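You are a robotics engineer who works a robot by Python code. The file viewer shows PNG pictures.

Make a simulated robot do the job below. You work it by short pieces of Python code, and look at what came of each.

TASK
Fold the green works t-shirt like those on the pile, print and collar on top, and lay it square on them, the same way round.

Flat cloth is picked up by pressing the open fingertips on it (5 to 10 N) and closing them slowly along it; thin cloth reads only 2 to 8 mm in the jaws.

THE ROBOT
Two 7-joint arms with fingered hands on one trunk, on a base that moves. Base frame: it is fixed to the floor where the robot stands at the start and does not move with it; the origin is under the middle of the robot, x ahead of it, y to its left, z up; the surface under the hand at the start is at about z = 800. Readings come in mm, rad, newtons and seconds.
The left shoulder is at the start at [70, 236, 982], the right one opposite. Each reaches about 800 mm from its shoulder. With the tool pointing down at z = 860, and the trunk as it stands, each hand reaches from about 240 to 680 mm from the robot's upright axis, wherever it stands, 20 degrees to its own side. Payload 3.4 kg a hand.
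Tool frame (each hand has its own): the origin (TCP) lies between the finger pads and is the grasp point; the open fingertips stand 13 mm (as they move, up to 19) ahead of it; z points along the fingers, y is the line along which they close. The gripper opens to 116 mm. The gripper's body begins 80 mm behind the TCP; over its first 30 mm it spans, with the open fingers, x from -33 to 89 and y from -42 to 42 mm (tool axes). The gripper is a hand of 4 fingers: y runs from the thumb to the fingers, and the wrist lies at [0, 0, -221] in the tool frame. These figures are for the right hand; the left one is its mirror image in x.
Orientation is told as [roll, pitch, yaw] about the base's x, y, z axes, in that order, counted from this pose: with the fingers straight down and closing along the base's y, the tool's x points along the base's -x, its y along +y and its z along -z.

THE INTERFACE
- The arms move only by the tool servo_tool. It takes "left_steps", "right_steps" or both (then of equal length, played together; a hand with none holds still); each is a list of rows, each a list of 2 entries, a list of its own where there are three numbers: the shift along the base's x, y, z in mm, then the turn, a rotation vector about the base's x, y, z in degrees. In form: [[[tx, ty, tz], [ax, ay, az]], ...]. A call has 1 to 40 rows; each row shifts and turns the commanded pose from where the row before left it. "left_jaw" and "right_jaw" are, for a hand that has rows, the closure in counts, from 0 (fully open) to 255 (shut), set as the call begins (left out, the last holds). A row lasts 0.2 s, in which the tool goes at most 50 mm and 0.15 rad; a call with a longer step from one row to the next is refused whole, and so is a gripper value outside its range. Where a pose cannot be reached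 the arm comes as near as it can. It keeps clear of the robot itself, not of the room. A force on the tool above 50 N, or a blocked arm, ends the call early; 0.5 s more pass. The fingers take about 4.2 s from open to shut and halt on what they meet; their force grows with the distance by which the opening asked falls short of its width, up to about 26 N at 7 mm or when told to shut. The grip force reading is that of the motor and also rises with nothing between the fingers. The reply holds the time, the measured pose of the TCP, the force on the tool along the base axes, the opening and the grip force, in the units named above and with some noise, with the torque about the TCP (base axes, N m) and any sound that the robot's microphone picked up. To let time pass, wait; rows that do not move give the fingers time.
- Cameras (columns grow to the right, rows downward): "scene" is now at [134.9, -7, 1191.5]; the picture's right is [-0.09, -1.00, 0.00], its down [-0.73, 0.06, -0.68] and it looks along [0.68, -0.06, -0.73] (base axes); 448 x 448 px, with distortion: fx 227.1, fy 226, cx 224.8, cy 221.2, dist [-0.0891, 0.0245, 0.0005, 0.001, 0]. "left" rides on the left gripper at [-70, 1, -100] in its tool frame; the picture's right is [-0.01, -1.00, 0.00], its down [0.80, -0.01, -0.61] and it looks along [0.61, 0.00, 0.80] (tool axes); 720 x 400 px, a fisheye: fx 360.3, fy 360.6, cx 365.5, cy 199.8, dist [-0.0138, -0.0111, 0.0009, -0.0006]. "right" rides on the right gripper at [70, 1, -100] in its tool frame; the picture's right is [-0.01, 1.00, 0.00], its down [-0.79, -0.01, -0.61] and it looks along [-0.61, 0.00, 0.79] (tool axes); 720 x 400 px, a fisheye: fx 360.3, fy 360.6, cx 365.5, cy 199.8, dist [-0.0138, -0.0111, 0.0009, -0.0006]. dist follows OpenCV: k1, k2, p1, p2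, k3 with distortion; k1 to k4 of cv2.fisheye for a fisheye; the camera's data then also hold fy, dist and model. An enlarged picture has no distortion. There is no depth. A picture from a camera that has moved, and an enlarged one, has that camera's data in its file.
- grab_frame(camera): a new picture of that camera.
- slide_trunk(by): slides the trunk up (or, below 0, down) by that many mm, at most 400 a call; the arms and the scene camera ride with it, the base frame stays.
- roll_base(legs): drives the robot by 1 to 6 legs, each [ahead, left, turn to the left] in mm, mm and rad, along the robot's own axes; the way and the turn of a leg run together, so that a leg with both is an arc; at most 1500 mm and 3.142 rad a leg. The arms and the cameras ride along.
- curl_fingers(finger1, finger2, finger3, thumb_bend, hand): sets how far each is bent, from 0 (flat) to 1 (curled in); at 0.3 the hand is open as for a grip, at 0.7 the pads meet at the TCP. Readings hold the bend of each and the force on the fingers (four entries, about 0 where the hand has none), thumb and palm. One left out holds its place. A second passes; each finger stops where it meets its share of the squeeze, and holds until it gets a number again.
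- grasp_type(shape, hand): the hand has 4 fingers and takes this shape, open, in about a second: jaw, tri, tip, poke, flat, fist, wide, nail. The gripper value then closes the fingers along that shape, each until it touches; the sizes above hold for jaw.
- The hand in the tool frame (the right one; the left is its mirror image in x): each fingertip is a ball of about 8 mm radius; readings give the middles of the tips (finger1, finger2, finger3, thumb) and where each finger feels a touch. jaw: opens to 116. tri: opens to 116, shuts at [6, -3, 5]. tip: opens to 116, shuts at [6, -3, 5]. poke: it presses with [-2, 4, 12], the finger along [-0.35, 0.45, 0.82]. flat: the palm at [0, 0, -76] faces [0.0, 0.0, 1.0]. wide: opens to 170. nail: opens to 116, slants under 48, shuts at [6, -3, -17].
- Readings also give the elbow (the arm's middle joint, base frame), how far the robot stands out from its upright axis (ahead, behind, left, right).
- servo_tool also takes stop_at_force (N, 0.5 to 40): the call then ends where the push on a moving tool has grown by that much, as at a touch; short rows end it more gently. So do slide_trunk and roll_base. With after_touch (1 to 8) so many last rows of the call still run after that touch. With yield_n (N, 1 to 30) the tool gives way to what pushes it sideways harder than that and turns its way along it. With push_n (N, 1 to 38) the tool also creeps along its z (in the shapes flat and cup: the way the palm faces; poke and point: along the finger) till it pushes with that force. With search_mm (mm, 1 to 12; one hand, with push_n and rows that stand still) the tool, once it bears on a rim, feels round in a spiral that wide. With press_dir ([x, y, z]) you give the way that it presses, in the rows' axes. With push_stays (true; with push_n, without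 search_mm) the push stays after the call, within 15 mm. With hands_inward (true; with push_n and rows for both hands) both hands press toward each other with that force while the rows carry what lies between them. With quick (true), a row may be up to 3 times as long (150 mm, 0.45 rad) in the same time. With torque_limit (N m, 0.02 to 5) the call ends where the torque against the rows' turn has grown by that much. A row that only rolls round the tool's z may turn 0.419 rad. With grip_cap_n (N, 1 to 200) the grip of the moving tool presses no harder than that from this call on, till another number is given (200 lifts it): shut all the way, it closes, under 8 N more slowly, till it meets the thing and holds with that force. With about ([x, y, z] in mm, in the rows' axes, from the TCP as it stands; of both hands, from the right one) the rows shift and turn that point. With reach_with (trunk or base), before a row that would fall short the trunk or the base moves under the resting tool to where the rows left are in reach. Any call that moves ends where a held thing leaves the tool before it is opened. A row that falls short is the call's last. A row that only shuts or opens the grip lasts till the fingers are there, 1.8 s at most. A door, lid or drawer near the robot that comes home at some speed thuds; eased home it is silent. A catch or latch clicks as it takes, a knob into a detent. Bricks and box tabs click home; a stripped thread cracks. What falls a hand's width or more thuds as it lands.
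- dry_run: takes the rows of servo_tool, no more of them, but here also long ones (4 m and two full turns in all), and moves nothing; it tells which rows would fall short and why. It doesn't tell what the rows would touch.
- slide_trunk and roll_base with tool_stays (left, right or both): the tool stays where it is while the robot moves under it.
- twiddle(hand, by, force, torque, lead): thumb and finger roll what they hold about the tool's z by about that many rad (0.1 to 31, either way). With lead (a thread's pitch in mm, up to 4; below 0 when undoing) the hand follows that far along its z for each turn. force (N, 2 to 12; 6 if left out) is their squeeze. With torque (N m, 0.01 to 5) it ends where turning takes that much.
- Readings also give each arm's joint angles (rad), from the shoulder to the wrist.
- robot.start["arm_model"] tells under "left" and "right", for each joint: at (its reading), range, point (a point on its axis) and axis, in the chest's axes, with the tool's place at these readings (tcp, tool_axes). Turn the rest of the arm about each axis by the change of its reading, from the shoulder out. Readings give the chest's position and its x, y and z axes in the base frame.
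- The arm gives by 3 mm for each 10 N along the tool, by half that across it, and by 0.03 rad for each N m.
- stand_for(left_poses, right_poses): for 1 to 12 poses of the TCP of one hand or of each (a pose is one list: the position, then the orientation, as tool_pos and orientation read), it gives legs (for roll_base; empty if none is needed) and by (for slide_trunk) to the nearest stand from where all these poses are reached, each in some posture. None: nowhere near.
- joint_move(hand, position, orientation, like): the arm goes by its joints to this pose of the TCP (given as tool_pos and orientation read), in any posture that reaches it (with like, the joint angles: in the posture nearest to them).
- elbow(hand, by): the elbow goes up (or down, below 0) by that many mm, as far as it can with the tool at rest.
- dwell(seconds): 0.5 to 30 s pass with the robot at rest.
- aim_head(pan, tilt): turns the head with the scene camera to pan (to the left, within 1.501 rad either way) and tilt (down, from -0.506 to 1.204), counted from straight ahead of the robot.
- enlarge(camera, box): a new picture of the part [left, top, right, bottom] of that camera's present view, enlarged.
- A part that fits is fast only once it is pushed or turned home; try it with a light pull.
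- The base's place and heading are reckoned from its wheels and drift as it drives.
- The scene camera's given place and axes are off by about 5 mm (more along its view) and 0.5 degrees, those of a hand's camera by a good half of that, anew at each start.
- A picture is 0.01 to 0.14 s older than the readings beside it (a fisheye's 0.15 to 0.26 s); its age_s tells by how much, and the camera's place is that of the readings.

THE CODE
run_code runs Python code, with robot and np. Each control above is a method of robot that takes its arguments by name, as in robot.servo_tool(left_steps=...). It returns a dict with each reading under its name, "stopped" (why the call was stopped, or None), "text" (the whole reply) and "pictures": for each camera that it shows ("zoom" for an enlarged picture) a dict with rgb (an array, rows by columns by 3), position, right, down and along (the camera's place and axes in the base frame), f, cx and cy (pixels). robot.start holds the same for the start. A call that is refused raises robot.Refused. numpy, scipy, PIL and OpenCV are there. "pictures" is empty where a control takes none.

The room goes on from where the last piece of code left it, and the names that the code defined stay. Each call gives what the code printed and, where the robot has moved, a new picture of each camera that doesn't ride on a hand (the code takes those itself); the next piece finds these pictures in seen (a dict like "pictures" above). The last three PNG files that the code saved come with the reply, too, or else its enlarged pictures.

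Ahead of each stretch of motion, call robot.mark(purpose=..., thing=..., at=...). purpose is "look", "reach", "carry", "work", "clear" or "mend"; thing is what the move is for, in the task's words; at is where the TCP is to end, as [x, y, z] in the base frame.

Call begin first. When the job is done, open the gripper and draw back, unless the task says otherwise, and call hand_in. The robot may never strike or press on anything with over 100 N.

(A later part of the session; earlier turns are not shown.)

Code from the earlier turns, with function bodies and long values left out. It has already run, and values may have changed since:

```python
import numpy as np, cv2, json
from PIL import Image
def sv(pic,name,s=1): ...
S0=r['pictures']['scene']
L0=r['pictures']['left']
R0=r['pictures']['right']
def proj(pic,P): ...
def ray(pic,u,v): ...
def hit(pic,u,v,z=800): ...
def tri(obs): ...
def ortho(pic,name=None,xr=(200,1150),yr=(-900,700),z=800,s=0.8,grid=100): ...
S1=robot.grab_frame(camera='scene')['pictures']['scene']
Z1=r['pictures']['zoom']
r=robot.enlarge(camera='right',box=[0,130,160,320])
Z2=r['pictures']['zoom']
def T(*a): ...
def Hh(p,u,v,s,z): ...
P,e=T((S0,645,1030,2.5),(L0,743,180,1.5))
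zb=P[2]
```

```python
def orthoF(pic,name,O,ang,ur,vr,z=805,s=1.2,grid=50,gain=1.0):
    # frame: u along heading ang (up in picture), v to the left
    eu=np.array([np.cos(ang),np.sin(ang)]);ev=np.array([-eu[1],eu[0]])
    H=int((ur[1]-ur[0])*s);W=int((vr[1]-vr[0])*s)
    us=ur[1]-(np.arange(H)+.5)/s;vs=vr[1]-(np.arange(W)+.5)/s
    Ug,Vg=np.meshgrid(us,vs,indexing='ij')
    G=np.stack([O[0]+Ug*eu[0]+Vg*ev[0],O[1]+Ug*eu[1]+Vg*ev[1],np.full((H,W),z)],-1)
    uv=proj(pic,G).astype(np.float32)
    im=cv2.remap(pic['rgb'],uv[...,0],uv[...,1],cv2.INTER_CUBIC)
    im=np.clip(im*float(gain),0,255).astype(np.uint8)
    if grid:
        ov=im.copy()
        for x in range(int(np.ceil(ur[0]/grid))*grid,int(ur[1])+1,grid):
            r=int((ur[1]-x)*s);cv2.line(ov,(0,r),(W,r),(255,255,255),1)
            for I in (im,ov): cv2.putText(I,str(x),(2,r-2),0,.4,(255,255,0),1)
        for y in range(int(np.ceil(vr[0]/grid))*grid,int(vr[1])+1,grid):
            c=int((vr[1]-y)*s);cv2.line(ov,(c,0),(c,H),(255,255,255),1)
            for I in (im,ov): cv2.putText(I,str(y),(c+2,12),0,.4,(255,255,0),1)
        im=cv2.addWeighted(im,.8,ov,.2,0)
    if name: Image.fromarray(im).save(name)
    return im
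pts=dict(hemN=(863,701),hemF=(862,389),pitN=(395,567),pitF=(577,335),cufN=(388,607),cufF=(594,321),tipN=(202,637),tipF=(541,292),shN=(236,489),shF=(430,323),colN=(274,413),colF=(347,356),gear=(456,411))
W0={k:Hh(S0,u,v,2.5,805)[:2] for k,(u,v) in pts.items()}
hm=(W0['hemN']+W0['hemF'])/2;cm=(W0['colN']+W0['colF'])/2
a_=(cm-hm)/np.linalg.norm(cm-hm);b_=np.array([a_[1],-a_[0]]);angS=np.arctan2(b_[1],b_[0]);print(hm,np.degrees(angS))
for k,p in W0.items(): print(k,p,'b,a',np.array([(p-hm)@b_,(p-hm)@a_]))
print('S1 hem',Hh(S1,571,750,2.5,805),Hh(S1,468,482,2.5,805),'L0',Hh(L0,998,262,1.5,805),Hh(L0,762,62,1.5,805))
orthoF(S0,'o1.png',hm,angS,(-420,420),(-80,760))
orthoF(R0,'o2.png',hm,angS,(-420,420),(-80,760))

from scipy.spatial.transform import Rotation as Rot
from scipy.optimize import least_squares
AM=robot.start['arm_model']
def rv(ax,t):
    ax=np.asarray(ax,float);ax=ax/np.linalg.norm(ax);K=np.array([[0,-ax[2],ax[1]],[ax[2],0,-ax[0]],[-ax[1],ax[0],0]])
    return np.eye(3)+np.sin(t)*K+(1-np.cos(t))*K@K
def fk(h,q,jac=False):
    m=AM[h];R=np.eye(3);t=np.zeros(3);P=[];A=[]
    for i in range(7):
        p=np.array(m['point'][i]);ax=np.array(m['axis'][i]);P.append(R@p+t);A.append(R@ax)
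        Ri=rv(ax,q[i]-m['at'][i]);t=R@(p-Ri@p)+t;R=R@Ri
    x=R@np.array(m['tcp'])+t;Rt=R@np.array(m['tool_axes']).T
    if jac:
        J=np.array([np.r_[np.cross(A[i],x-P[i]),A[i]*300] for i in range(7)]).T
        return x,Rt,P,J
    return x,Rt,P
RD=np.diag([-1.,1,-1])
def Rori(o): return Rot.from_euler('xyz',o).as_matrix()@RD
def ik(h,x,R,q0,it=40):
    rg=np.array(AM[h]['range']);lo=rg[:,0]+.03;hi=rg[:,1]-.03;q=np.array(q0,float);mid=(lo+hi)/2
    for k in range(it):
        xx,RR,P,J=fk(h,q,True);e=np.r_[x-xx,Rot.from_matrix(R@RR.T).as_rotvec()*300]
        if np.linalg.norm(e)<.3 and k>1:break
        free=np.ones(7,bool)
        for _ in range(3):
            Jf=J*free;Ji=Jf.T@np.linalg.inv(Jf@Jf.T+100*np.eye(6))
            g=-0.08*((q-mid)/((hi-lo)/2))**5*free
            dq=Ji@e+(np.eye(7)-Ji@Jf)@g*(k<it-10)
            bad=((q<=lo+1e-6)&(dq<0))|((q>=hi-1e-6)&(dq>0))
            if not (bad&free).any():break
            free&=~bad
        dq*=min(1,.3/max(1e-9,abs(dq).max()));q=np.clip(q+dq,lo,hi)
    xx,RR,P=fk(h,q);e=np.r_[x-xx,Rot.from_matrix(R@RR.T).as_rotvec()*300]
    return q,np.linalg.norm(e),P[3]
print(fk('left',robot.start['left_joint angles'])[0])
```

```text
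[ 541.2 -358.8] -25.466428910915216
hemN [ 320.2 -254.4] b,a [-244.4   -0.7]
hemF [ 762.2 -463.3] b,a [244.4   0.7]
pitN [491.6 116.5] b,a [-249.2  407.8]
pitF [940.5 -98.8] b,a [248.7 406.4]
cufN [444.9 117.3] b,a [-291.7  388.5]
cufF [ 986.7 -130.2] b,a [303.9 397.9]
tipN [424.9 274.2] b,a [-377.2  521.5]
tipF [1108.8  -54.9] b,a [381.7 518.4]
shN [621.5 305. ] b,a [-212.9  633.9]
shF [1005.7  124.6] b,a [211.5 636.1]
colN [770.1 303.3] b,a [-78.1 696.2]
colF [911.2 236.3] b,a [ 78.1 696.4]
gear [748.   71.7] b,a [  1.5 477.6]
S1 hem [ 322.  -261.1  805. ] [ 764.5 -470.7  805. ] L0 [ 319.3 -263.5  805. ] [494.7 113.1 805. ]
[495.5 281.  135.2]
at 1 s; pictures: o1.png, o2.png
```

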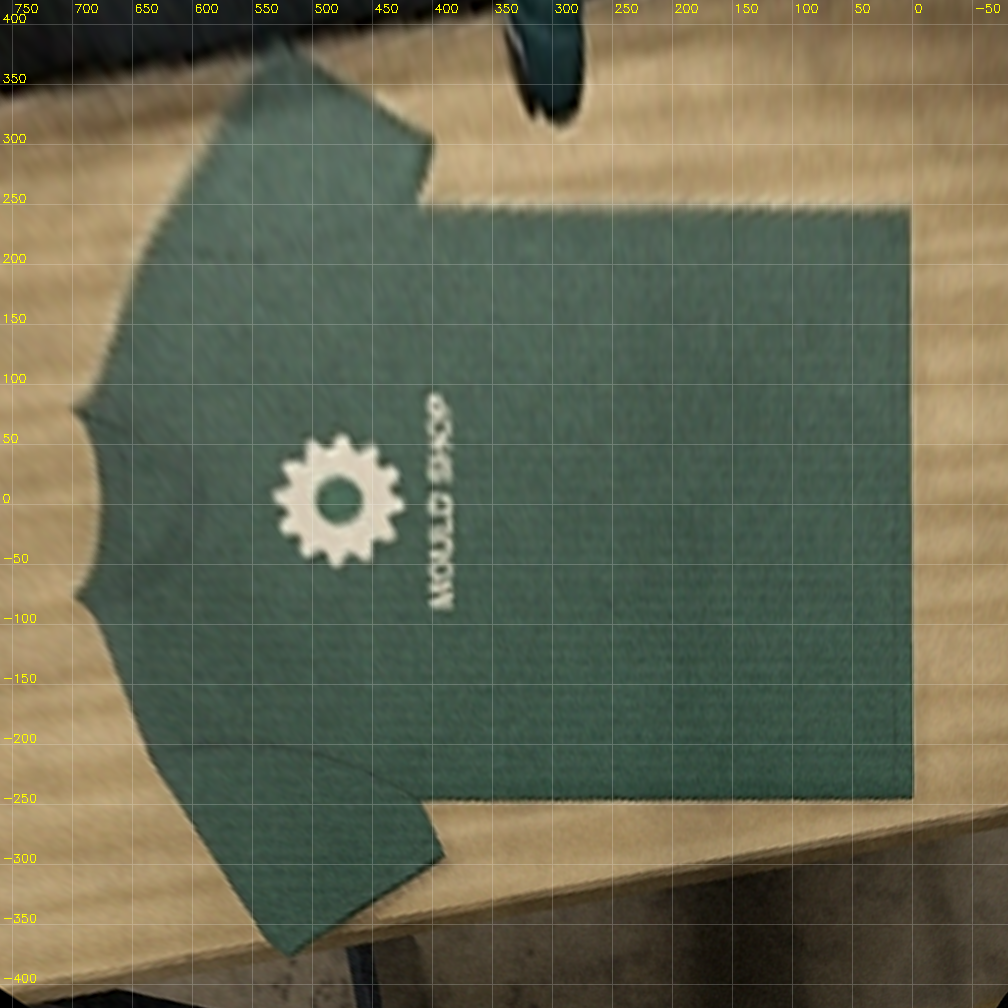

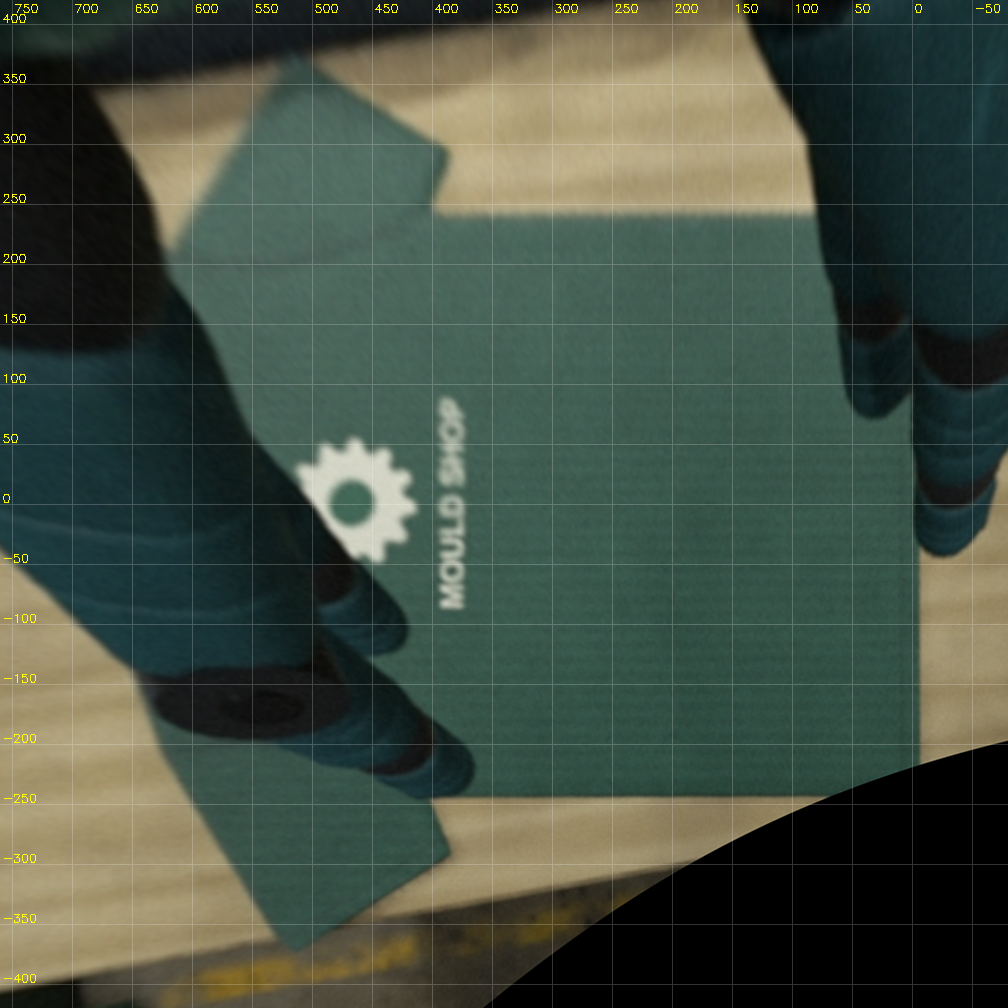

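```python
np.set_printoptions(precision=2,suppress=True,linewidth=160)
def Rz(d): return rv([0,0,1],np.radians(d))
def Ry(d): return rv([0,1,0],np.radians(d))
def Rx(d): return rv([1,0,0],np.radians(d))
def Rt(yaw,tilt,head=0): # tilt>0: fingers point ahead along heading 'head'
    return Rz(head)@Ry(-tilt)@Rz(yaw)@RD
def follow(h,q,wps,zc,n=6,verbose=False):
    # wps: (pos in robot frame, R)
    x0,R0_,_=fk(h,q);out=[];rg=np.array(AM[h]['range'])
    for (x,R) in wps:
        x=np.array(x,float)-[0,0,zc];w=Rot.from_matrix(R@R0_.T).as_rotvec();em=0;mm=9
        for k in range(1,n+1):
            q,e,el=ik(h,x0+(x-x0)*k/n,Rot.from_rotvec(w*k/n).as_matrix()@R0_,q,25);em=max(em,e)
            mm=min(mm,np.minimum(q-rg[:,0],rg[:,1]-q).min())
        out.append((em,mm,q.copy(),el+[0,0,zc]));x0,R0_=x,R
        if verbose: print(h,x+[0,0,zc],'err %.1f marg %.2f'%(em,mm),q,np.round(el+[0,0,zc]))
    return out
def seq(h,yaw):
    y=290 if h=='left' else -290
    return [([430,y,870],Rt(yaw,0)),([430,y,815],Rt(yaw,0)),([620,y,1075],Rt(yaw,30)),([360,y,826],Rt(yaw,40)),([340,y,900],Rt(yaw,30)),
            ([480,y,880],Rt(yaw,0)),([480,y,815],Rt(yaw,0)),([230,y,1065],Rt(yaw,-5)),([470,y,824],Rt(yaw,-30))]
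for zc in (1130,1230):
  for h,yaw in [('left',90),('right',90),('right',-90)]:
    print(zc,h,yaw);follow(h,robot.start[h+'_joint angles'],seq(h,yaw),zc,verbose=True)
```

```text
1130 left 90
left [430. 290. 870.] err 0.3 marg 0.07 [ 2.24  1.01 -2.5   1.97 -1.37  1.15  0.75] [ 206.  459. 1211.]
left [430. 290. 815.] err 0.3 marg 0.12 [ 1.87  1.09 -2.23  1.92 -1.57  1.16  0.79] [ 214.  467. 1158.]
left [ 620.  290. 1075.] err 0.1 marg 0.42 [ 2.05  0.88 -1.82  1.48 -1.57  1.28  0.6 ] [ 244.  430. 1214.]
left [360. 290. 826.] err 32.9 marg 0.03 [ 1.86  1.72 -2.54  2.48 -2.83  0.85  1.25] [  51.  509. 1101.]
left [340. 290. 900.] err 58.1 marg 0.03 [ 2.07  1.72 -2.21  2.48 -2.01  1.22  0.83] [  59.  510. 1106.]
left [480. 290. 880.] err 25.9 marg 0.03 [ 1.79  1.03 -1.93  1.74 -1.49  1.38  0.68] [ 230.  456. 1156.]
left [480. 290. 815.] err 0.0 marg 0.64 [ 1.6   1.   -1.9   1.69 -1.59  1.27  0.69] [ 238.  452. 1126.]
left [ 230.  290. 1065.] err 0.2 marg 0.03 [ 0.77  1.65 -0.08  2.47 -0.88  1.97  1.01] [  74.  509. 1165.]
left [470. 290. 824.] err 0.3 marg 0.03 [ 1.28  0.65 -1.45  1.05 -1.54  1.9   0.41] [ 294.  379. 1068.]
1130 right 90
right [ 430. -290.  870.] err 0.3 marg 0.25 [ 1.96  1.14 -2.14  1.97  1.64 -1.31 -2.37] [ 200. -475. 1167.]
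right [ 430. -290.  815.] err 0.0 marg 0.45 [ 1.7   1.13 -2.02  1.92  1.51 -1.24 -2.35] [ 207. -473. 1136.]
right [ 620. -290. 1075.] err 0.1 marg 0.46 [ 1.94  0.9  -1.67  1.48  1.5  -1.34 -2.55] [ 249. -432. 1198.]
right [ 360. -290.  826.] err 32.9 marg 0.03 [ 1.33  1.65 -2.04  2.48  0.24 -0.84 -1.77] [  68. -511. 1117.]
right [ 340. -290.  900.] err 58.1 marg 0.03 [ 1.91  1.71 -2.05  2.48  1.14 -1.19 -2.3 ] [  61. -511. 1114.]
right [ 480. -290.  880.] err 25.9 marg 0.03 [ 1.72  1.04 -1.85  1.74  1.62 -1.41 -2.46] [ 230. -458. 1147.]
right [ 480. -290.  815.] err 0.0 marg 0.55 [ 1.54  1.01 -1.82  1.69  1.52 -1.3  -2.45] [ 236. -453. 1118.]
right [ 230. -290. 1065.] err 0.2 marg 0.04 [ 0.74  1.65 -0.05  2.47  2.26 -1.97 -2.13] [  75. -509. 1165.]
right [ 470. -290.  824.] err 46.4 marg 0.03 [-1.12  2.54  0.52  1.4   2.37 -1.35 -2.82] [ 288. -380. 1209.]
1130 right -90
right [ 430. -290.  870.] err 0.3 marg 0.12 [ 2.2   1.04 -2.44  1.97  1.75 -1.18  0.76] [ 205. -463. 1203.]
right [ 430. -290.  815.] err 0.2 marg 0.18 [ 1.84  1.1  -2.19  1.92  1.56 -1.18  0.79] [ 212. -469. 1153.]
right [ 620. -290. 1075.] err 0.1 marg 0.46 [ 2.02  0.89 -1.78  1.48  1.55 -1.3   0.6 ] [ 245. -431. 1209.]
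right [ 360. -290.  826.] err 32.9 marg 0.03 [ 1.37  1.65 -2.08  2.48  0.24 -0.84  1.37] [  67. -511. 1116.]
right [ 340. -290.  900.] err 58.2 marg 0.03 [ 1.93  1.71 -2.08  2.48  1.14 -1.2   0.84] [  61. -511. 1113.]
right [ 480. -290.  880.] err 25.9 marg 0.03 [ 1.73  1.04 -1.86  1.74  1.63 -1.41  0.69] [ 230. -458. 1148.]
right [ 480. -290.  815.] err 0.0 marg 0.62 [ 1.55  1.01 -1.83  1.69  1.53 -1.3   0.69] [ 236. -453. 1119.]
right [ 230. -290. 1065.] err 0.2 marg 0.04 [ 0.74  1.66 -0.06  2.47  2.26 -1.97  1.01] [  74. -509. 1165.]
right [ 470. -290.  824.] err 46.3 marg 0.03 [-1.12  2.54  0.52  1.4   2.37 -1.35  0.32] [ 288. -380. 1209.]
1230 left 90
left [430. 290. 870.] err 0.3 marg 0.09 [ 1.91  0.95 -2.45  1.86 -1.53  0.95  0.81] [ 238.  448. 1268.]
left [430. 290. 815.] err 0.2 marg 0.17 [ 1.57  0.98 -2.2   1.75 -1.7   0.96  0.81] [ 240.  449. 1214.]
left [ 620.  290. 1075.] err 0.1 marg 0.44 [ 1.84  0.95 -1.82  1.59 -1.74  1.12  0.7 ] [ 245.  442. 1272.]
left [360. 290. 826.] err 5.6 marg 0.03 [-0.59 -0.34  0.36  2.32 -2.83  1.04 -0.59] [-55. 153. 999.]
left [340. 290. 900.] err 21.7 marg 0.03 [-0.63  0.69  0.16  2.48 -2.68  1.3   0.46] [ -32.  414. 1046.]
left [480. 290. 880.] err 0.1 marg 0.05 [ 0.53  0.69 -0.51  1.64 -2.3   1.79  0.45] [ 200.  400. 1054.]
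left [480. 290. 815.] err 0.1 marg 0.26 [ 0.56  0.75 -0.73  1.52 -2.24  1.55  0.47] [ 200.  407. 1061.]
left [ 230.  290. 1065.] err 37.2 marg 0.03 [ 0.36  2.02 -0.21  2.48 -1.05  1.46  0.72] [  54.  485. 1345.]
left [470. 290. 824.] err 98.1 marg 0.03 [-1.12  2.54  0.36  1.55 -0.76  1.04  0.3 ] [ 287.  383. 1307.]
1230 right 90
right [ 430. -290.  870.] err 0.3 marg 0.29 [ 1.71  1.05 -2.18  1.86  1.49 -1.08 -2.34] [ 224. -462. 1236.]
right [ 430. -290.  815.] err 0.1 marg 0.41 [ 1.45  1.02 -2.03  1.75  1.38 -1.03 -2.34] [ 231. -455. 1197.]
right [ 620. -290. 1075.] err 0.1 marg 0.55 [ 1.75  0.96 -1.7   1.59  1.35 -1.17 -2.46] [ 246. -444. 1259.]
right [ 360. -290.  826.] err 0.3 marg 0.17 [ 1.03  1.43 -2.05  2.32 -0.18 -0.89 -1.39] [ 114. -504. 1187.]
right [ 340. -290.  900.] err 21.8 marg 0.03 [ 1.04  1.62 -1.73  2.48  0.48 -0.91 -1.88] [  78. -511. 1218.]
right [ 480. -290.  880.] err 0.1 marg 0.05 [ 1.23  1.   -1.53  1.64  1.37 -1.35 -2.47] [ 231. -450. 1174.]
right [ 480. -290.  815.] err 0.0 marg 0.50 [ 1.13  0.92 -1.57  1.52  1.31 -1.21 -2.5 ] [ 238. -437. 1150.]
right [ 230. -290. 1065.] err 37.2 marg 0.03 [ 1.62  1.64 -1.36  2.48  1.91 -1.82 -2.25] [  77. -511. 1237.]
right [ 470. -290.  824.] err 0.2 marg 0.04 [ 1.2   0.49 -1.65  0.74  1.67 -1.67 -2.89] [ 305. -339. 1137.]
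1230 right -90
right [ 430. -290.  870.] err 0.3 marg 0.13 [ 1.88  0.97 -2.4   1.86  1.58 -0.97  0.81] [ 235. -452. 1262.]
right [ 430. -290.  815.] err 0.2 marg 0.21 [ 1.54  0.99 -2.15  1.75  1.43 -0.98  0.81] [ 238. -451. 1209.]
right [ 620. -290. 1075.] err 0.1 marg 0.48 [ 1.8   0.95 -1.77  1.59  1.38 -1.14  0.69] [ 245. -443. 1267.]
right [ 360. -290.  826.] err 0.2 marg 0.17 [ 1.06  1.43 -2.08  2.32 -0.18 -0.89  1.75] [ 115. -504. 1187.]
right [ 340. -290.  900.] err 21.9 marg 0.03 [ 1.06  1.62 -1.75  2.48  0.48 -0.91  1.26] [  78. -511. 1218.]
right [ 480. -290.  880.] err 0.1 marg 0.05 [ 1.23  1.   -1.53  1.64  1.37 -1.35  0.67] [ 231. -450. 1175.]
right [ 480. -290.  815.] err 0.0 marg 0.68 [ 1.12  0.92 -1.55  1.52  1.3  -1.22  0.64] [ 237. -437. 1148.]
right [ 230. -290. 1065.] err 37.2 marg 0.03 [ 1.6   1.64 -1.34  2.48  1.91 -1.81  0.89] [  76. -511. 1237.]
right [ 470. -290.  824.] err 0.3 marg 0.04 [ 1.2   0.49 -1.64  0.75  1.66 -1.67  0.26] [ 305. -339. 1137.]
at 1 s; pictures: none, as the robot has not moved
```

```python
qs={'left':[1.7,1.1,-2.0,1.9,-1.55,1.2,0.75],'right':[1.7,1.13,-2.02,1.92,1.51,-1.24,-2.35]}
for zc in (1080,1130,1180):
  for d in (480,510,540):
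    o=[]
    for h in ('left','right'):
        y=290 if h=='left' else -290
        w=[([d,y,870],Rt(90,0)),([d,y,815],Rt(90,0)),([d+190,y,1075],Rt(90,30)),([d-60,y,826],Rt(90,35)),([d-70,y,890],Rt(90,25))]
        o+=follow(h,qs[h],w,zc)[1:]
    print('step1',zc,d,'err %.1f marg %.2f maxelb %.2f minelb %.2f'%(max(a[0] for a in o),min(a[1] for a in o),max(a[2][3] for a in o),min(a[2][3] for a in o)))
for zc in (1130,1170,1210,1250):
  for d in (500,530,560):
   for tl in (-15,-25):
    o=[]
    for h in ('left','right'):
        y=290 if h=='left' else -290
        w=[([d,y,870],Rt(90,0)),([d,y,815],Rt(90,0)),([d-250,y,1062],Rt(90,-5)),([d-20,y,824],Rt(90,tl)),([d-20,y,890],Rt(90,-10))]
        o+=follow(h,qs[h],w,zc)[1:]
    print('step2',zc,d,tl,'err %.1f marg %.2f maxelb %.2f minelb %.2f'%(max(a[0] for a in o),min(a[1] for a in o),max(a[2][3] for a in o),min(a[2][3] for a in o)))
```

```text
step1 1080 480 err 0.2 marg 0.03 maxelb 2.48 minelb 1.05
step1 1080 510 err 0.3 marg 0.13 maxelb 2.37 minelb 0.77
step1 1080 540 err 10.4 marg 0.03 maxelb 2.26 minelb 0.29
step1 1130 480 err 0.2 marg 0.08 maxelb 2.42 minelb 1.17
step1 1130 510 err 0.1 marg 0.19 maxelb 2.31 minelb 0.93
step1 1130 540 err 0.2 marg 0.04 maxelb 2.19 minelb 0.55
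step1 1180 480 err 0.1 marg 0.11 maxelb 2.38 minelb 1.25
step1 1180 510 err 0.1 marg 0.19 maxelb 2.27 minelb 1.02
step1 1180 540 err 0.2 marg 0.12 maxelb 2.15 minelb 0.71
step2 1130 500 -15 err 0.3 marg 0.03 maxelb 2.42 minelb 1.38
step2 1130 500 -25 err 0.3 marg 0.03 maxelb 2.42 minelb 1.12
step2 1130 530 -15 err 0.3 marg 0.03 maxelb 2.33 minelb 1.19
step2 1130 530 -25 err 0.3 marg 0.03 maxelb 2.33 minelb 0.86
step2 1130 560 -15 err 0.2 marg 0.03 maxelb 2.23 minelb 0.94
step2 1130 560 -25 err 5.4 marg 0.03 maxelb 2.23 minelb 0.36
step2 1170 500 -15 err 4.6 marg 0.03 maxelb 2.48 minelb 1.32
step2 1170 500 -25 err 4.6 marg 0.03 maxelb 2.48 minelb 1.04
step2 1170 530 -15 err 0.3 marg 0.10 maxelb 2.40 minelb 1.12
step2 1170 530 -25 err 0.2 marg 0.10 maxelb 2.40 minelb 0.75
step2 1170 560 -15 err 0.2 marg 0.12 maxelb 2.30 minelb 0.86
step2 1170 560 -25 err 49.3 marg 0.03 maxelb 2.30 minelb 0.06
step2 1210 500 -15 err 17.9 marg 0.03 maxelb 2.48 minelb 1.24
step2 1210 500 -25 err 17.9 marg 0.03 maxelb 2.48 minelb 0.93
step2 1210 530 -15 err 0.2 marg 0.05 maxelb 2.46 minelb 1.02
step2 1210 530 -25 err 0.3 marg 0.04 maxelb 2.46 minelb 0.57
step2 1210 560 -15 err 0.2 marg 0.11 maxelb 2.35 minelb 0.73
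step2 1210 560 -25 err 20.7 marg 0.03 maxelb 2.35 minelb 0.07
step2 1250 500 -15 err 25.4 marg 0.03 maxelb 2.48 minelb 1.13
step2 1250 500 -25 err 25.4 marg 0.03 maxelb 2.48 minelb 0.77
step2 1250 530 -15 err 2.0 marg 0.03 maxelb 2.48 minelb 0.89
step2 1250 530 -25 err 10.0 marg 0.03 maxelb 2.48 minelb 0.27
step2 1250 560 -15 err 1.8 marg 0.03 maxelb 2.38 minelb 0.50
step2 1250 560 -25 err 36.7 marg 0.03 maxelb 2.38 minelb 0.06
at 1 s; pictures: none, as the robot has not moved
```

```python
for u,v in [(100,30),(104,150),(118,270),(145,400)]:
    p=Hh(L0,u,v,1.5,0);print(p,'V',p[0]*.2639+p[1]*.9646)
def leg_to(x,y,th,cur):
    c,s=np.cos(cur[2]),np.sin(cur[2]);d=np.array([x-cur[0],y-cur[1]]);d=np.array([c*d[0]+s*d[1],-s*d[0]+c*d[1]]);t=th-cur[2]
    M=np.eye(2) if abs(t)<1e-4 else np.array([[np.sin(t)/t,-(1-np.cos(t))/t],[(1-np.cos(t))/t,np.sin(t)/t]])
    a=np.linalg.solve(M,d);return [float(a[0]),float(a[1]),float(t)]
B1=hm-650*b_+316*a_;print(B1,leg_to(*B1,angS,r['robot x, y, heading'] if 'robot x, y, heading' in r else robot.start['robot x, y, heading']))
print(r.keys())
```

```text
[ 577.12 1533.27    0.  ] V 1631.2989725184757
[ 205.82 1639.09    0.  ] V 1635.3827857828087
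[-240.29 1792.5     0.  ] V 1665.6340803404923
[-934.85 2060.69   -0.  ] V 1741.0308245753806
[ 90.25 205.94] [42.70244019657503, 220.2798730052258, -0.4464730332205442]
dict_keys(['stopped', 'text', '1.61 times; it has an f, cx and cy of its own', 'pictures'])
at 1 s; pictures: none, as the robot has not moved
```

```python
def show(r,keys=('tool_pos','orientation','force','opening','grasp_force','joint angles')):
    print('t',r.get('clock'),'stopped',r.get('stopped'),'base',r.get('robot x, y, heading'),'chest',r.get('chest position'))
    for h in ('left','right'):
        print(' ',h,{k:r.get(h+'_'+k) for k in keys})
robot.mark(purpose='reach',thing='green works t-shirt',at=[675,249,870])
r=robot.slide_trunk(by=188);show(r)
r=robot.roll_base(legs=[leg_to(*B1,angS,r['robot x, y, heading'])]);show(r)
r=robot.aim_head(pan=0,tilt=0.95);show(r);last=r
S2=robot.grab_frame(camera='scene')['pictures']['scene']
orthoF(S2,'o1.png',hm,angS,(-420,420),(-80,760))
```

```text
t 4.3 stopped None base [1.0, 2.1, 0.002] chest [3.1, 0.1, 1170.4]
  left {'tool_pos': [501.8, 281.9, 1302.2], 'orientation': [-0.002, 0.002, 0.0], 'force': [0.0, -0.2, -0.2], 'opening': 115.9, 'grasp_force': 0.1, 'joint angles': [2.546, 0.367, -2.381, 0.752, -0.726, 2.011, -1.372]}
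  right {'tool_pos': [387.3, -142.0, 1283.5], 'orientation': [0.0, 0.003, -0.002], 'force': [0.0, 0.2, 0.0], 'opening': 115.9, 'grasp_force': 0.0, 'joint angles': [2.754, 0.483, -2.096, 1.457, 2.541, -1.85, -0.742]}
t 6.2 stopped None base [91.0, 202.8, -0.454] chest [92.3, 200.5, 1170.4]
  left {'tool_pos': [663.4, 234.4, 1303.9], 'orientation': [0.002, 0.002, -0.456], 'force': [-0.1, 0.1, -0.1], 'opening': 115.9, 'grasp_force': 0.1, 'joint angles': [2.548, 0.365, -2.381, 0.75, -0.726, 2.012, -1.372]}
  right {'tool_pos': [374.0, -95.6, 1284.6], 'orientation': [0.002, 0.002, -0.456], 'force': [0.6, 0.2, 0.1], 'opening': 115.9, 'grasp_force': 0.0, 'joint angles': [2.756, 0.483, -2.094, 1.457, 2.543, -1.852, -0.74]}
t 7.7 stopped None base [91.2, 203.2, -0.454] chest [94.3, 202.6, 1170.3]
  left {'tool_pos': [665.9, 236.7, 1302.7], 'orientation': [-0.002, 0.002, -0.456], 'force': [0.1, 0.2, -0.1], 'opening': 115.9, 'grasp_force': 0.2, 'joint angles': [2.546, 0.365, -2.381, 0.749, -0.726, 2.012, -1.374]}
  right {'tool_pos': [376.4, -93.4, 1284.5], 'orientation': [0.0, 0.002, -0.456], 'force': [0.6, 0.4, 0.0], 'opening': 115.9, 'grasp_force': 0.0, 'joint angles': [2.756, 0.483, -2.094, 1.457, 2.543, -1.852, -0.74]}
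at 8 s; pictures: scene, o1.png
```

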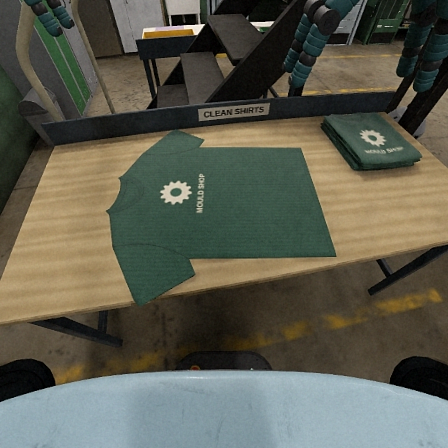

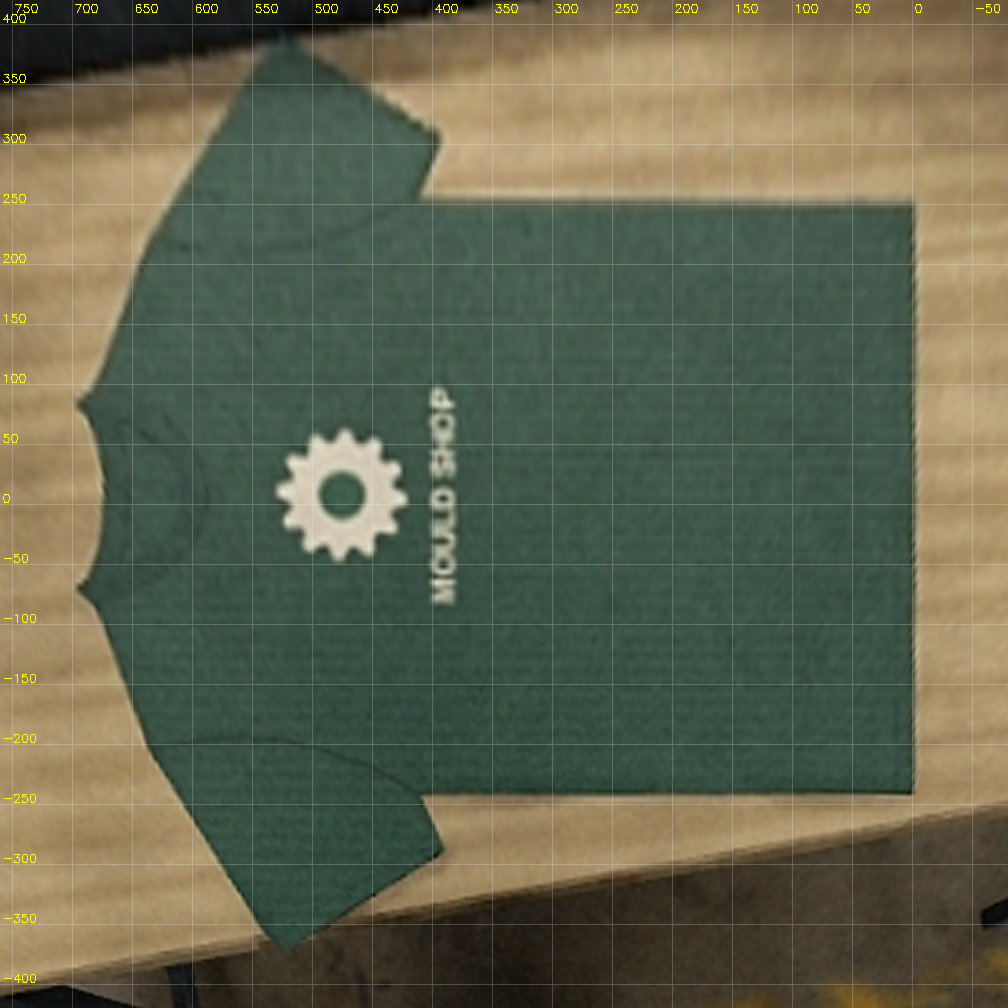

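```python
hS=np.degrees(angS)
def SF(b,a,z): 
    p=hm+b*b_+a*a_;return np.array([p[0],p[1],z])
def toSF(P): P=np.asarray(P,float);d=P[:2]-hm;return np.array([d@b_,d@a_,P[2]])
def pose(h,r=None):
    r=r or last;return np.array(r[h+'_tool_pos'],float),Rori(r[h+'_orientation'])
def mkrows(start,wps,n,ease=True,wts=None):
    # wps: list of (pos,R); piecewise linear, time shared by wts, eased at both ends
    P=[start]+list(wps)
    if wts is None: wts=[max(np.linalg.norm(P[i+1][0]-P[i][0]),1e-3) for i in range(len(wps))]
    c=np.r_[0,np.cumsum(wts)];c=c/c[-1];rows=[];px,pR=start
    for k in range(1,n+1):
        t=k/n
        if ease: t=.5*t+.5*(t*t*(3-2*t))
        i=min(np.searchsorted(c,t,side='left')-1,len(wps)-1);i=max(i,0);f=(t-c[i])/(c[i+1]-c[i])
        x=P[i][0]+(P[i+1][0]-P[i][0])*f
        R=Rot.from_rotvec(Rot.from_matrix(P[i+1][1]@P[i][1].T).as_rotvec()*f).as_matrix()@P[i][1]
        rows.append([[float(v) for v in x-px],[float(v) for v in np.degrees(Rot.from_matrix(R@pR.T).as_rotvec())]]);px,pR=x,R
    return rows
def go(L=None,R=None,n=10,wts=None,dry=False,ease=True,tail=0,**kw):
    global last
    a={}
    Z=[[[0,0,0],[0,0,0]]]*tail
    if L: a['left_steps']=mkrows(pose('left'),L,n,ease,wts)+Z
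    if R: a['right_steps']=mkrows(pose('right'),R,n,ease,wts)+Z
    if dry:
        r=robot.dry_run(**a);print(r['text']);return r
    r=robot.servo_tool(**a,**kw);last=r;st(r);return r
def st(r):
    print('t',r.get('clock'),'stopped',r.get('stopped'),'base',r.get('robot x, y, heading'),'chestz',r['chest position'][2])
    for h in ('left','right'):
        F=np.array(r[h+'_force'])
        print(' ',h,'SF',np.round(toSF(r[h+'_tool_pos']),1),'ori',r[h+'_orientation'],'F(b,a,z)',np.round([F[:2]@b_,F[:2]@a_,F[2]],1),'open',r[h+'_opening'],'grip',r[h+'_grasp_force'],'q',np.round(r[h+'_joint angles'],2))
def cams(names=('left','right'),s=1.5):
    out=[]
    for c in names:
        p=robot.grab_frame(camera=c)['pictures'][c];sv(p,c+'.png',s if c!='scene' else 2.2);out.append(p)
    return out
GL=(SF(-136,612,875),Rt(90,0,hS));GR=(SF(-136,32,875),Rt(90,0,hS))
go([GL],[GR],n=16,dry=True)
```

```text
every row is in reach
left fingertips at the last pose, as now bent (base frame): [[628.0, 298.0, 871.0], [612.0, 264.0, 871.0], [731.0, 207.0, 870.0], [747.0, 241.0, 870.0]]
right fingertips at the last pose, as now bent (base frame): [[363.0, -261.0, 870.0], [379.0, -226.0, 870.0], [498.0, -283.0, 870.0], [482.0, -317.0, 870.0]]
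at 8 s; pictures: scene
```

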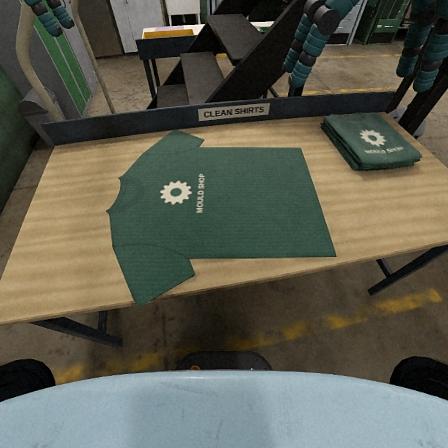

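```python
robot.mark(purpose='reach',thing='green works t-shirt, near fold line at shoulder and hem',at=list(SF(-136,612,818)))
r=go([GL],[GR],n=16,left_jaw=128,right_jaw=128)
print(r['left_fingertips'],r['right_fingertips'])
L1,R1=cams()
im=np.hstack([orthoF(L1,None,hm,angS,(-420,200),(300,760),s=1.2),orthoF(R1,None,hm,angS,(-420,200),(-80,380),s=1.2)]);Image.fromarray(im).save('o1.png')
```

```text
t 12.4 stopped None base [91.2, 203.2, -0.454] chestz 1170.1
  left SF [-137.9  610.9  875.2] ori [0.004, -0.003, 1.124] F(b,a,z) [-0.2  0.1  0.5] open 57.0 grip 0.0 q [ 1.83  0.92 -2.14  1.59 -1.42  1.21  0.61]
  right SF [-136.8   31.1  875.1] ori [-0.002, -0.004, 1.122] F(b,a,z) [0.  0.2 0.1] open 57.0 grip 0.0 q [ 1.8   0.86 -2.12  1.58  1.73 -1.2  -2.5 ]
[[-19.1, 36.5, 5.1], [18.9, 36.7, 5.1], [19.1, -36.9, 5.3], [-19.1, -36.6, 4.0]] [[19.3, 36.7, 5.3], [-19.3, 37.5, 4.8], [-19.6, -37.1, 5.8], [19.3, -37.7, 4.3]]
at 12 s; pictures: scene, left.png, right.png, o1.png
```

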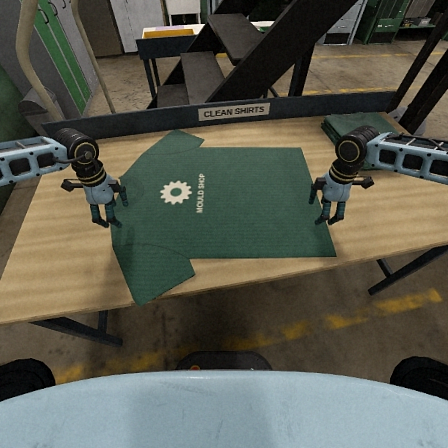

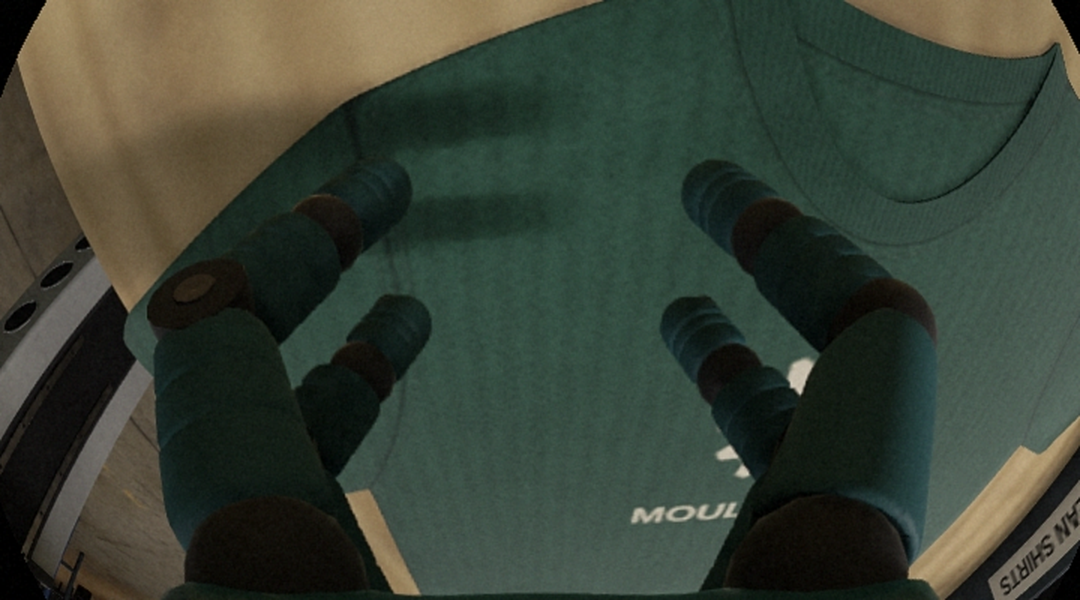

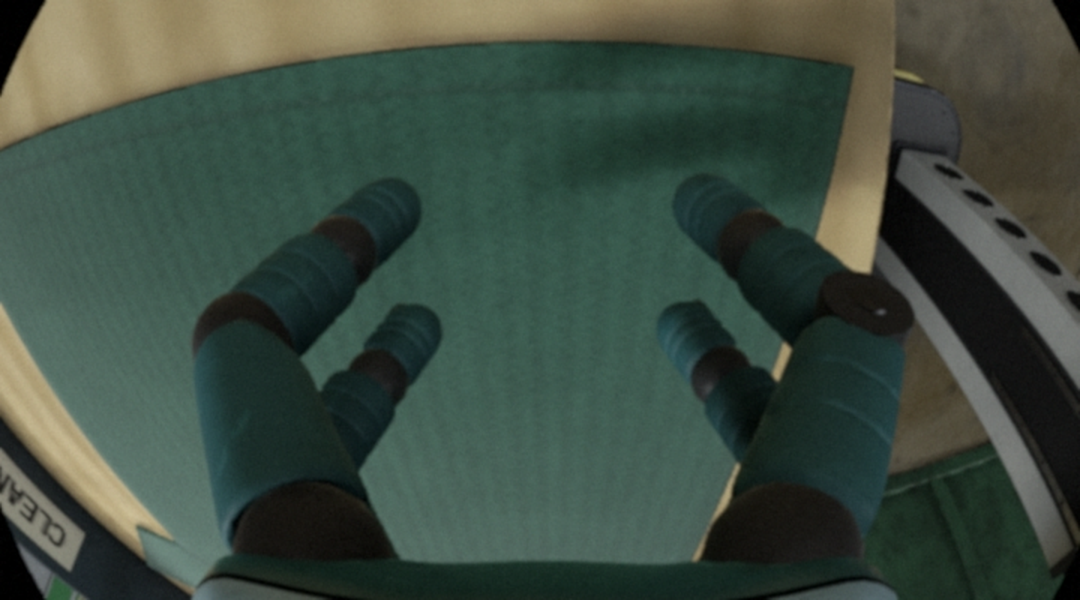

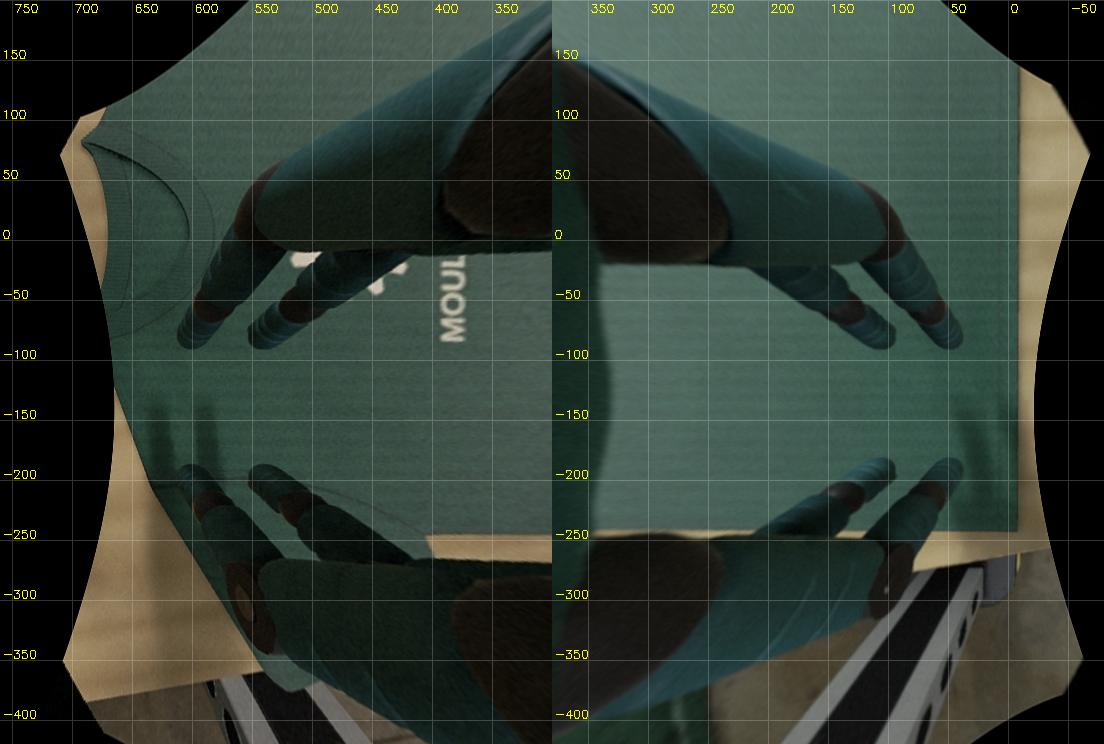

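```python
r=go([(SF(-137,615,826),Rt(90,0,hS))],[(SF(-137,26,826),Rt(90,0,hS))],n=5)
Z=[[[0,0,0],[0,0,0]]]
r=robot.servo_tool(left_steps=Z*5,right_steps=Z*5,push_n=8);last=r;st(r);print(r['text'][:1500])
```

```text
t 13.9 stopped None base [91.2, 203.2, -0.454] chestz 1170.1
  left SF [-136.6  615.2  826. ] ori [-0.002, 0.005, 1.124] F(b,a,z) [0.  0.2 0.2] open 57.0 grip 0.1 q [ 1.71  0.89 -2.15  1.53 -1.45  1.1   0.59]
  right SF [-137.4   26.2  826.5] ori [0.0, 0.005, 1.131] F(b,a,z) [-0.2  0.1  0.7] open 57.0 grip 0.0 q [ 1.7   0.83 -2.12  1.52  1.68 -1.12 -2.52]
t 15.3 stopped None base [91.2, 203.2, -0.454] chestz 1170.2
  left SF [-136.8  615.2  815. ] ori [-0.002, 0.005, 1.124] F(b,a,z) [0.5 1.3 3.7] open 57.0 grip 0.1 q [ 1.68  0.88 -2.15  1.51 -1.46  1.08  0.59]
  right SF [-137.6   26.2  815.2] ori [-0.002, 0.004, 1.131] F(b,a,z) [ 0.6 -0.4  3.1] open 57.0 grip 0.2 q [ 1.66  0.82 -2.12  1.5   1.68 -1.09 -2.52]
clock: 15.3
left_tool_pos: [682.2, 255.4, 815.0]
left_orientation: [-0.002, 0.005, 1.124]
left_force: [1.0, 1.0, 3.7]
left_mean force: [0.23, 0.14, 0.92]
left_ft_torque: [-0.07, 0.06, 0.0]
left_opening: 57.0
left_grasp_force: 0.1
left_shape: jaw
left_bend: [0.5, 0.5, 0.5, 0.5]
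left_finger forces: [0.0, 0.0, 0.0, 0.1, 0.0, 0.1]
left_fingertips: [[-19.1, 36.5, 5.1], [18.9, 36.7, 5.1], [19.1, -36.9, 5.3], [-19.1, -36.6, 4.0]]
left_joint angles: [1.684, 0.88, -2.15, 1.51, -1.456, 1.079, 0.588]
left_elbow: [518.0, 475.0, 1176.0]
right_tool_pos: [428.3, -276.0, 815.2]
right_orientation: [-0.002, 0.004, 1.131]
right_force: [0.4, -0.6, 3.1]
right_mean force: [0.21, 0.01, 0.96]
right_ft_torque: [0.04, 0.06, 0.0]
right_opening: 57.0
right_grasp_force: 0.2
right_shape: jaw
right_bend: [0.5, 0.5, 0.5, 0.5]
right_finger forces: [0.1, 0.0, 0.0, 0.0, 0.0, 0.0]
right_fingertips: [[19.3, 36.7, 5.3], [-18.9, 36.9, 3.8], [-18.7, -36.7, 4.0], [19.3, -37.7, 4.3]]
right_joint angles: [1.665, 0.82, -2.124, 1.497, 1.676, -1.093, -2.52]
right_elbow: [154.0, -294.0, 1174.0]
left joints allow a turn about the tool's z of: [3.491, -2.443]
right joints allow a turn about the tool's z of: [5.585, -0.349]
trunk travel left (down, up): [-677.0, 263.0]
robot x, y, heading: [91.2, 203.2, -0.454]
stands out: [580.0, 260.0, 500.0, 490.0]
chest position: [94.1, 202.4, 1170.2]
chest axes: [[0.8984, -0.4393, -0.0024], [0.4393, 0.8984, -0.0001], [0.0022, -0.0009, 1.0]]
head pan, tilt: [0.0, 0.949]
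at 15 s; pictures: scene
```

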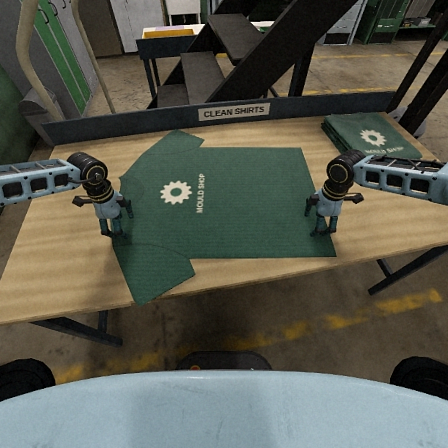

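```python
r=robot.servo_tool(left_steps=Z*5,right_steps=Z*5,push_n=8);last=r;st(r)
robot.mark(purpose='work',thing='green works t-shirt, pinch the near fold line',at=list(SF(-137,615,814)))
r=robot.servo_tool(left_steps=Z*14,right_steps=Z*14,push_n=8,left_jaw=255,right_jaw=255);last=r;st(r)
print(r['left_fingertips'],r['right_fingertips'],r['left_finger forces'],r['right_finger forces'])
L2,R2=cams()
```

```text
t 17.0 stopped None base [91.2, 203.2, -0.454] chestz 1170.2
  left SF [-137.   615.3  814.9] ori [-0.005, 0.003, 1.124] F(b,a,z) [-0.1  0.9  6.4] open 57.6 grip 0.0 q [ 1.68  0.88 -2.15  1.51 -1.46  1.08  0.59]
  right SF [-137.7   26.4  815.1] ori [-0.003, 0.004, 1.131] F(b,a,z) [ 0.3 -0.6 10.3] open 57.9 grip 0.1 q [ 1.66  0.82 -2.12  1.49  1.68 -1.09 -2.52]
t 22.9 stopped None base [91.2, 203.2, -0.454] chestz 1170.2
  left SF [-137.1  614.8  814.5] ori [-0.002, 0.002, 1.126] F(b,a,z) [ 0.8 -0.4  7.6] open 6.2 grip 25.7 q [ 1.68  0.87 -2.15  1.5  -1.46  1.08  0.59]
  right SF [-138.    26.3  815. ] ori [0.002, 0.009, 1.131] F(b,a,z) [-1.2  1.5  8.5] open 0.7 grip 26.1 q [ 1.66  0.82 -2.12  1.49  1.67 -1.1  -2.52]
[[-18.9, 12.9, 4.7], [18.6, 20.3, 3.0], [18.9, 2.9, 2.1], [-19.0, -6.1, 3.3]] [[19.1, 15.7, 5.2], [-18.8, 20.4, 3.1], [-18.6, 3.3, 2.5], [18.4, -2.3, 4.0]] [0.0, 0.0, 0.0, 0.0, 0.0, 0.1] [0.1, 0.0, 0.1, 0.1, 0.0, 0.0]
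at 23 s; pictures: scene, left.png, right.png
```

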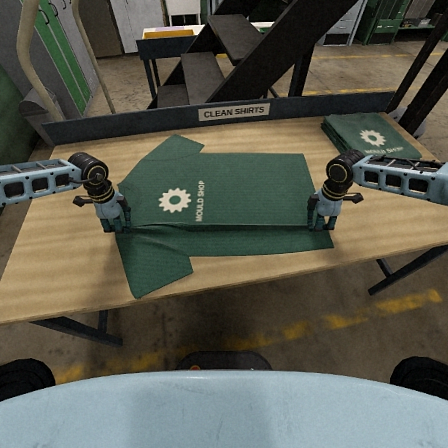

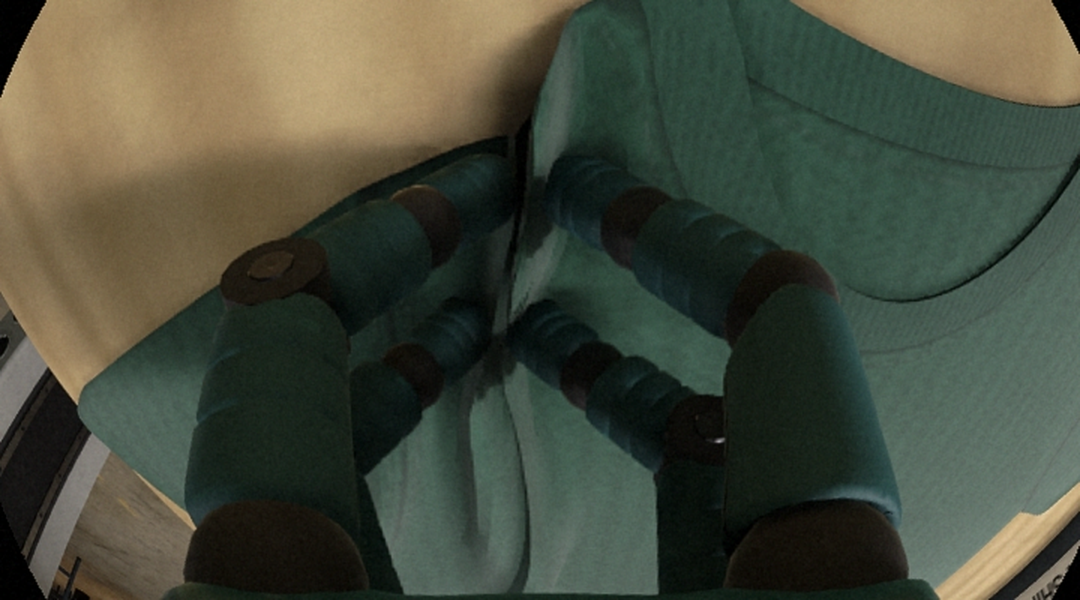

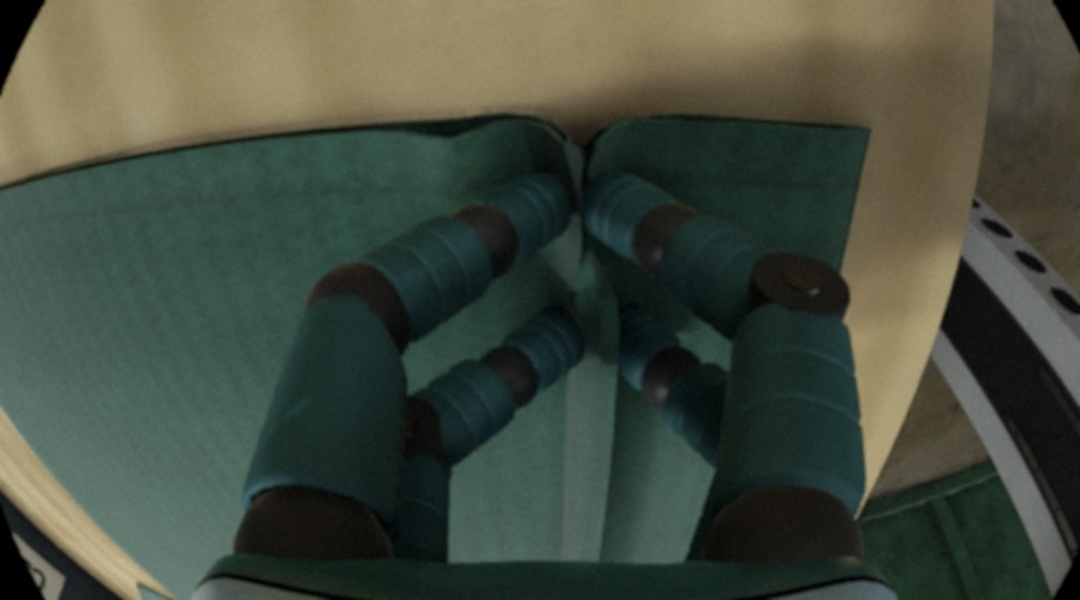

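```python
def zoom(cam,box,name,s=1.5,gain=1.0):
    p=robot.enlarge(camera=cam,box=box)['pictures']['zoom']
    im=Image.fromarray((255*np.clip(p['rgb']/255.*gain,0,1)**(0.8 if gain>1 else 1)).astype(np.uint8));im=im.resize((int(im.width*s),int(im.height*s)),Image.LANCZOS);im.save(name);return p
zoom('right',[280,40,480,240],'z1.png',1.2,1.8);zoom('left',[240,0,480,240],'z2.png',1.2,1.8);zoom('scene',[90,100,350,310],'z3.png',2.2)
```

```text
at 23 s; pictures: z1.png, z2.png, z3.png
```

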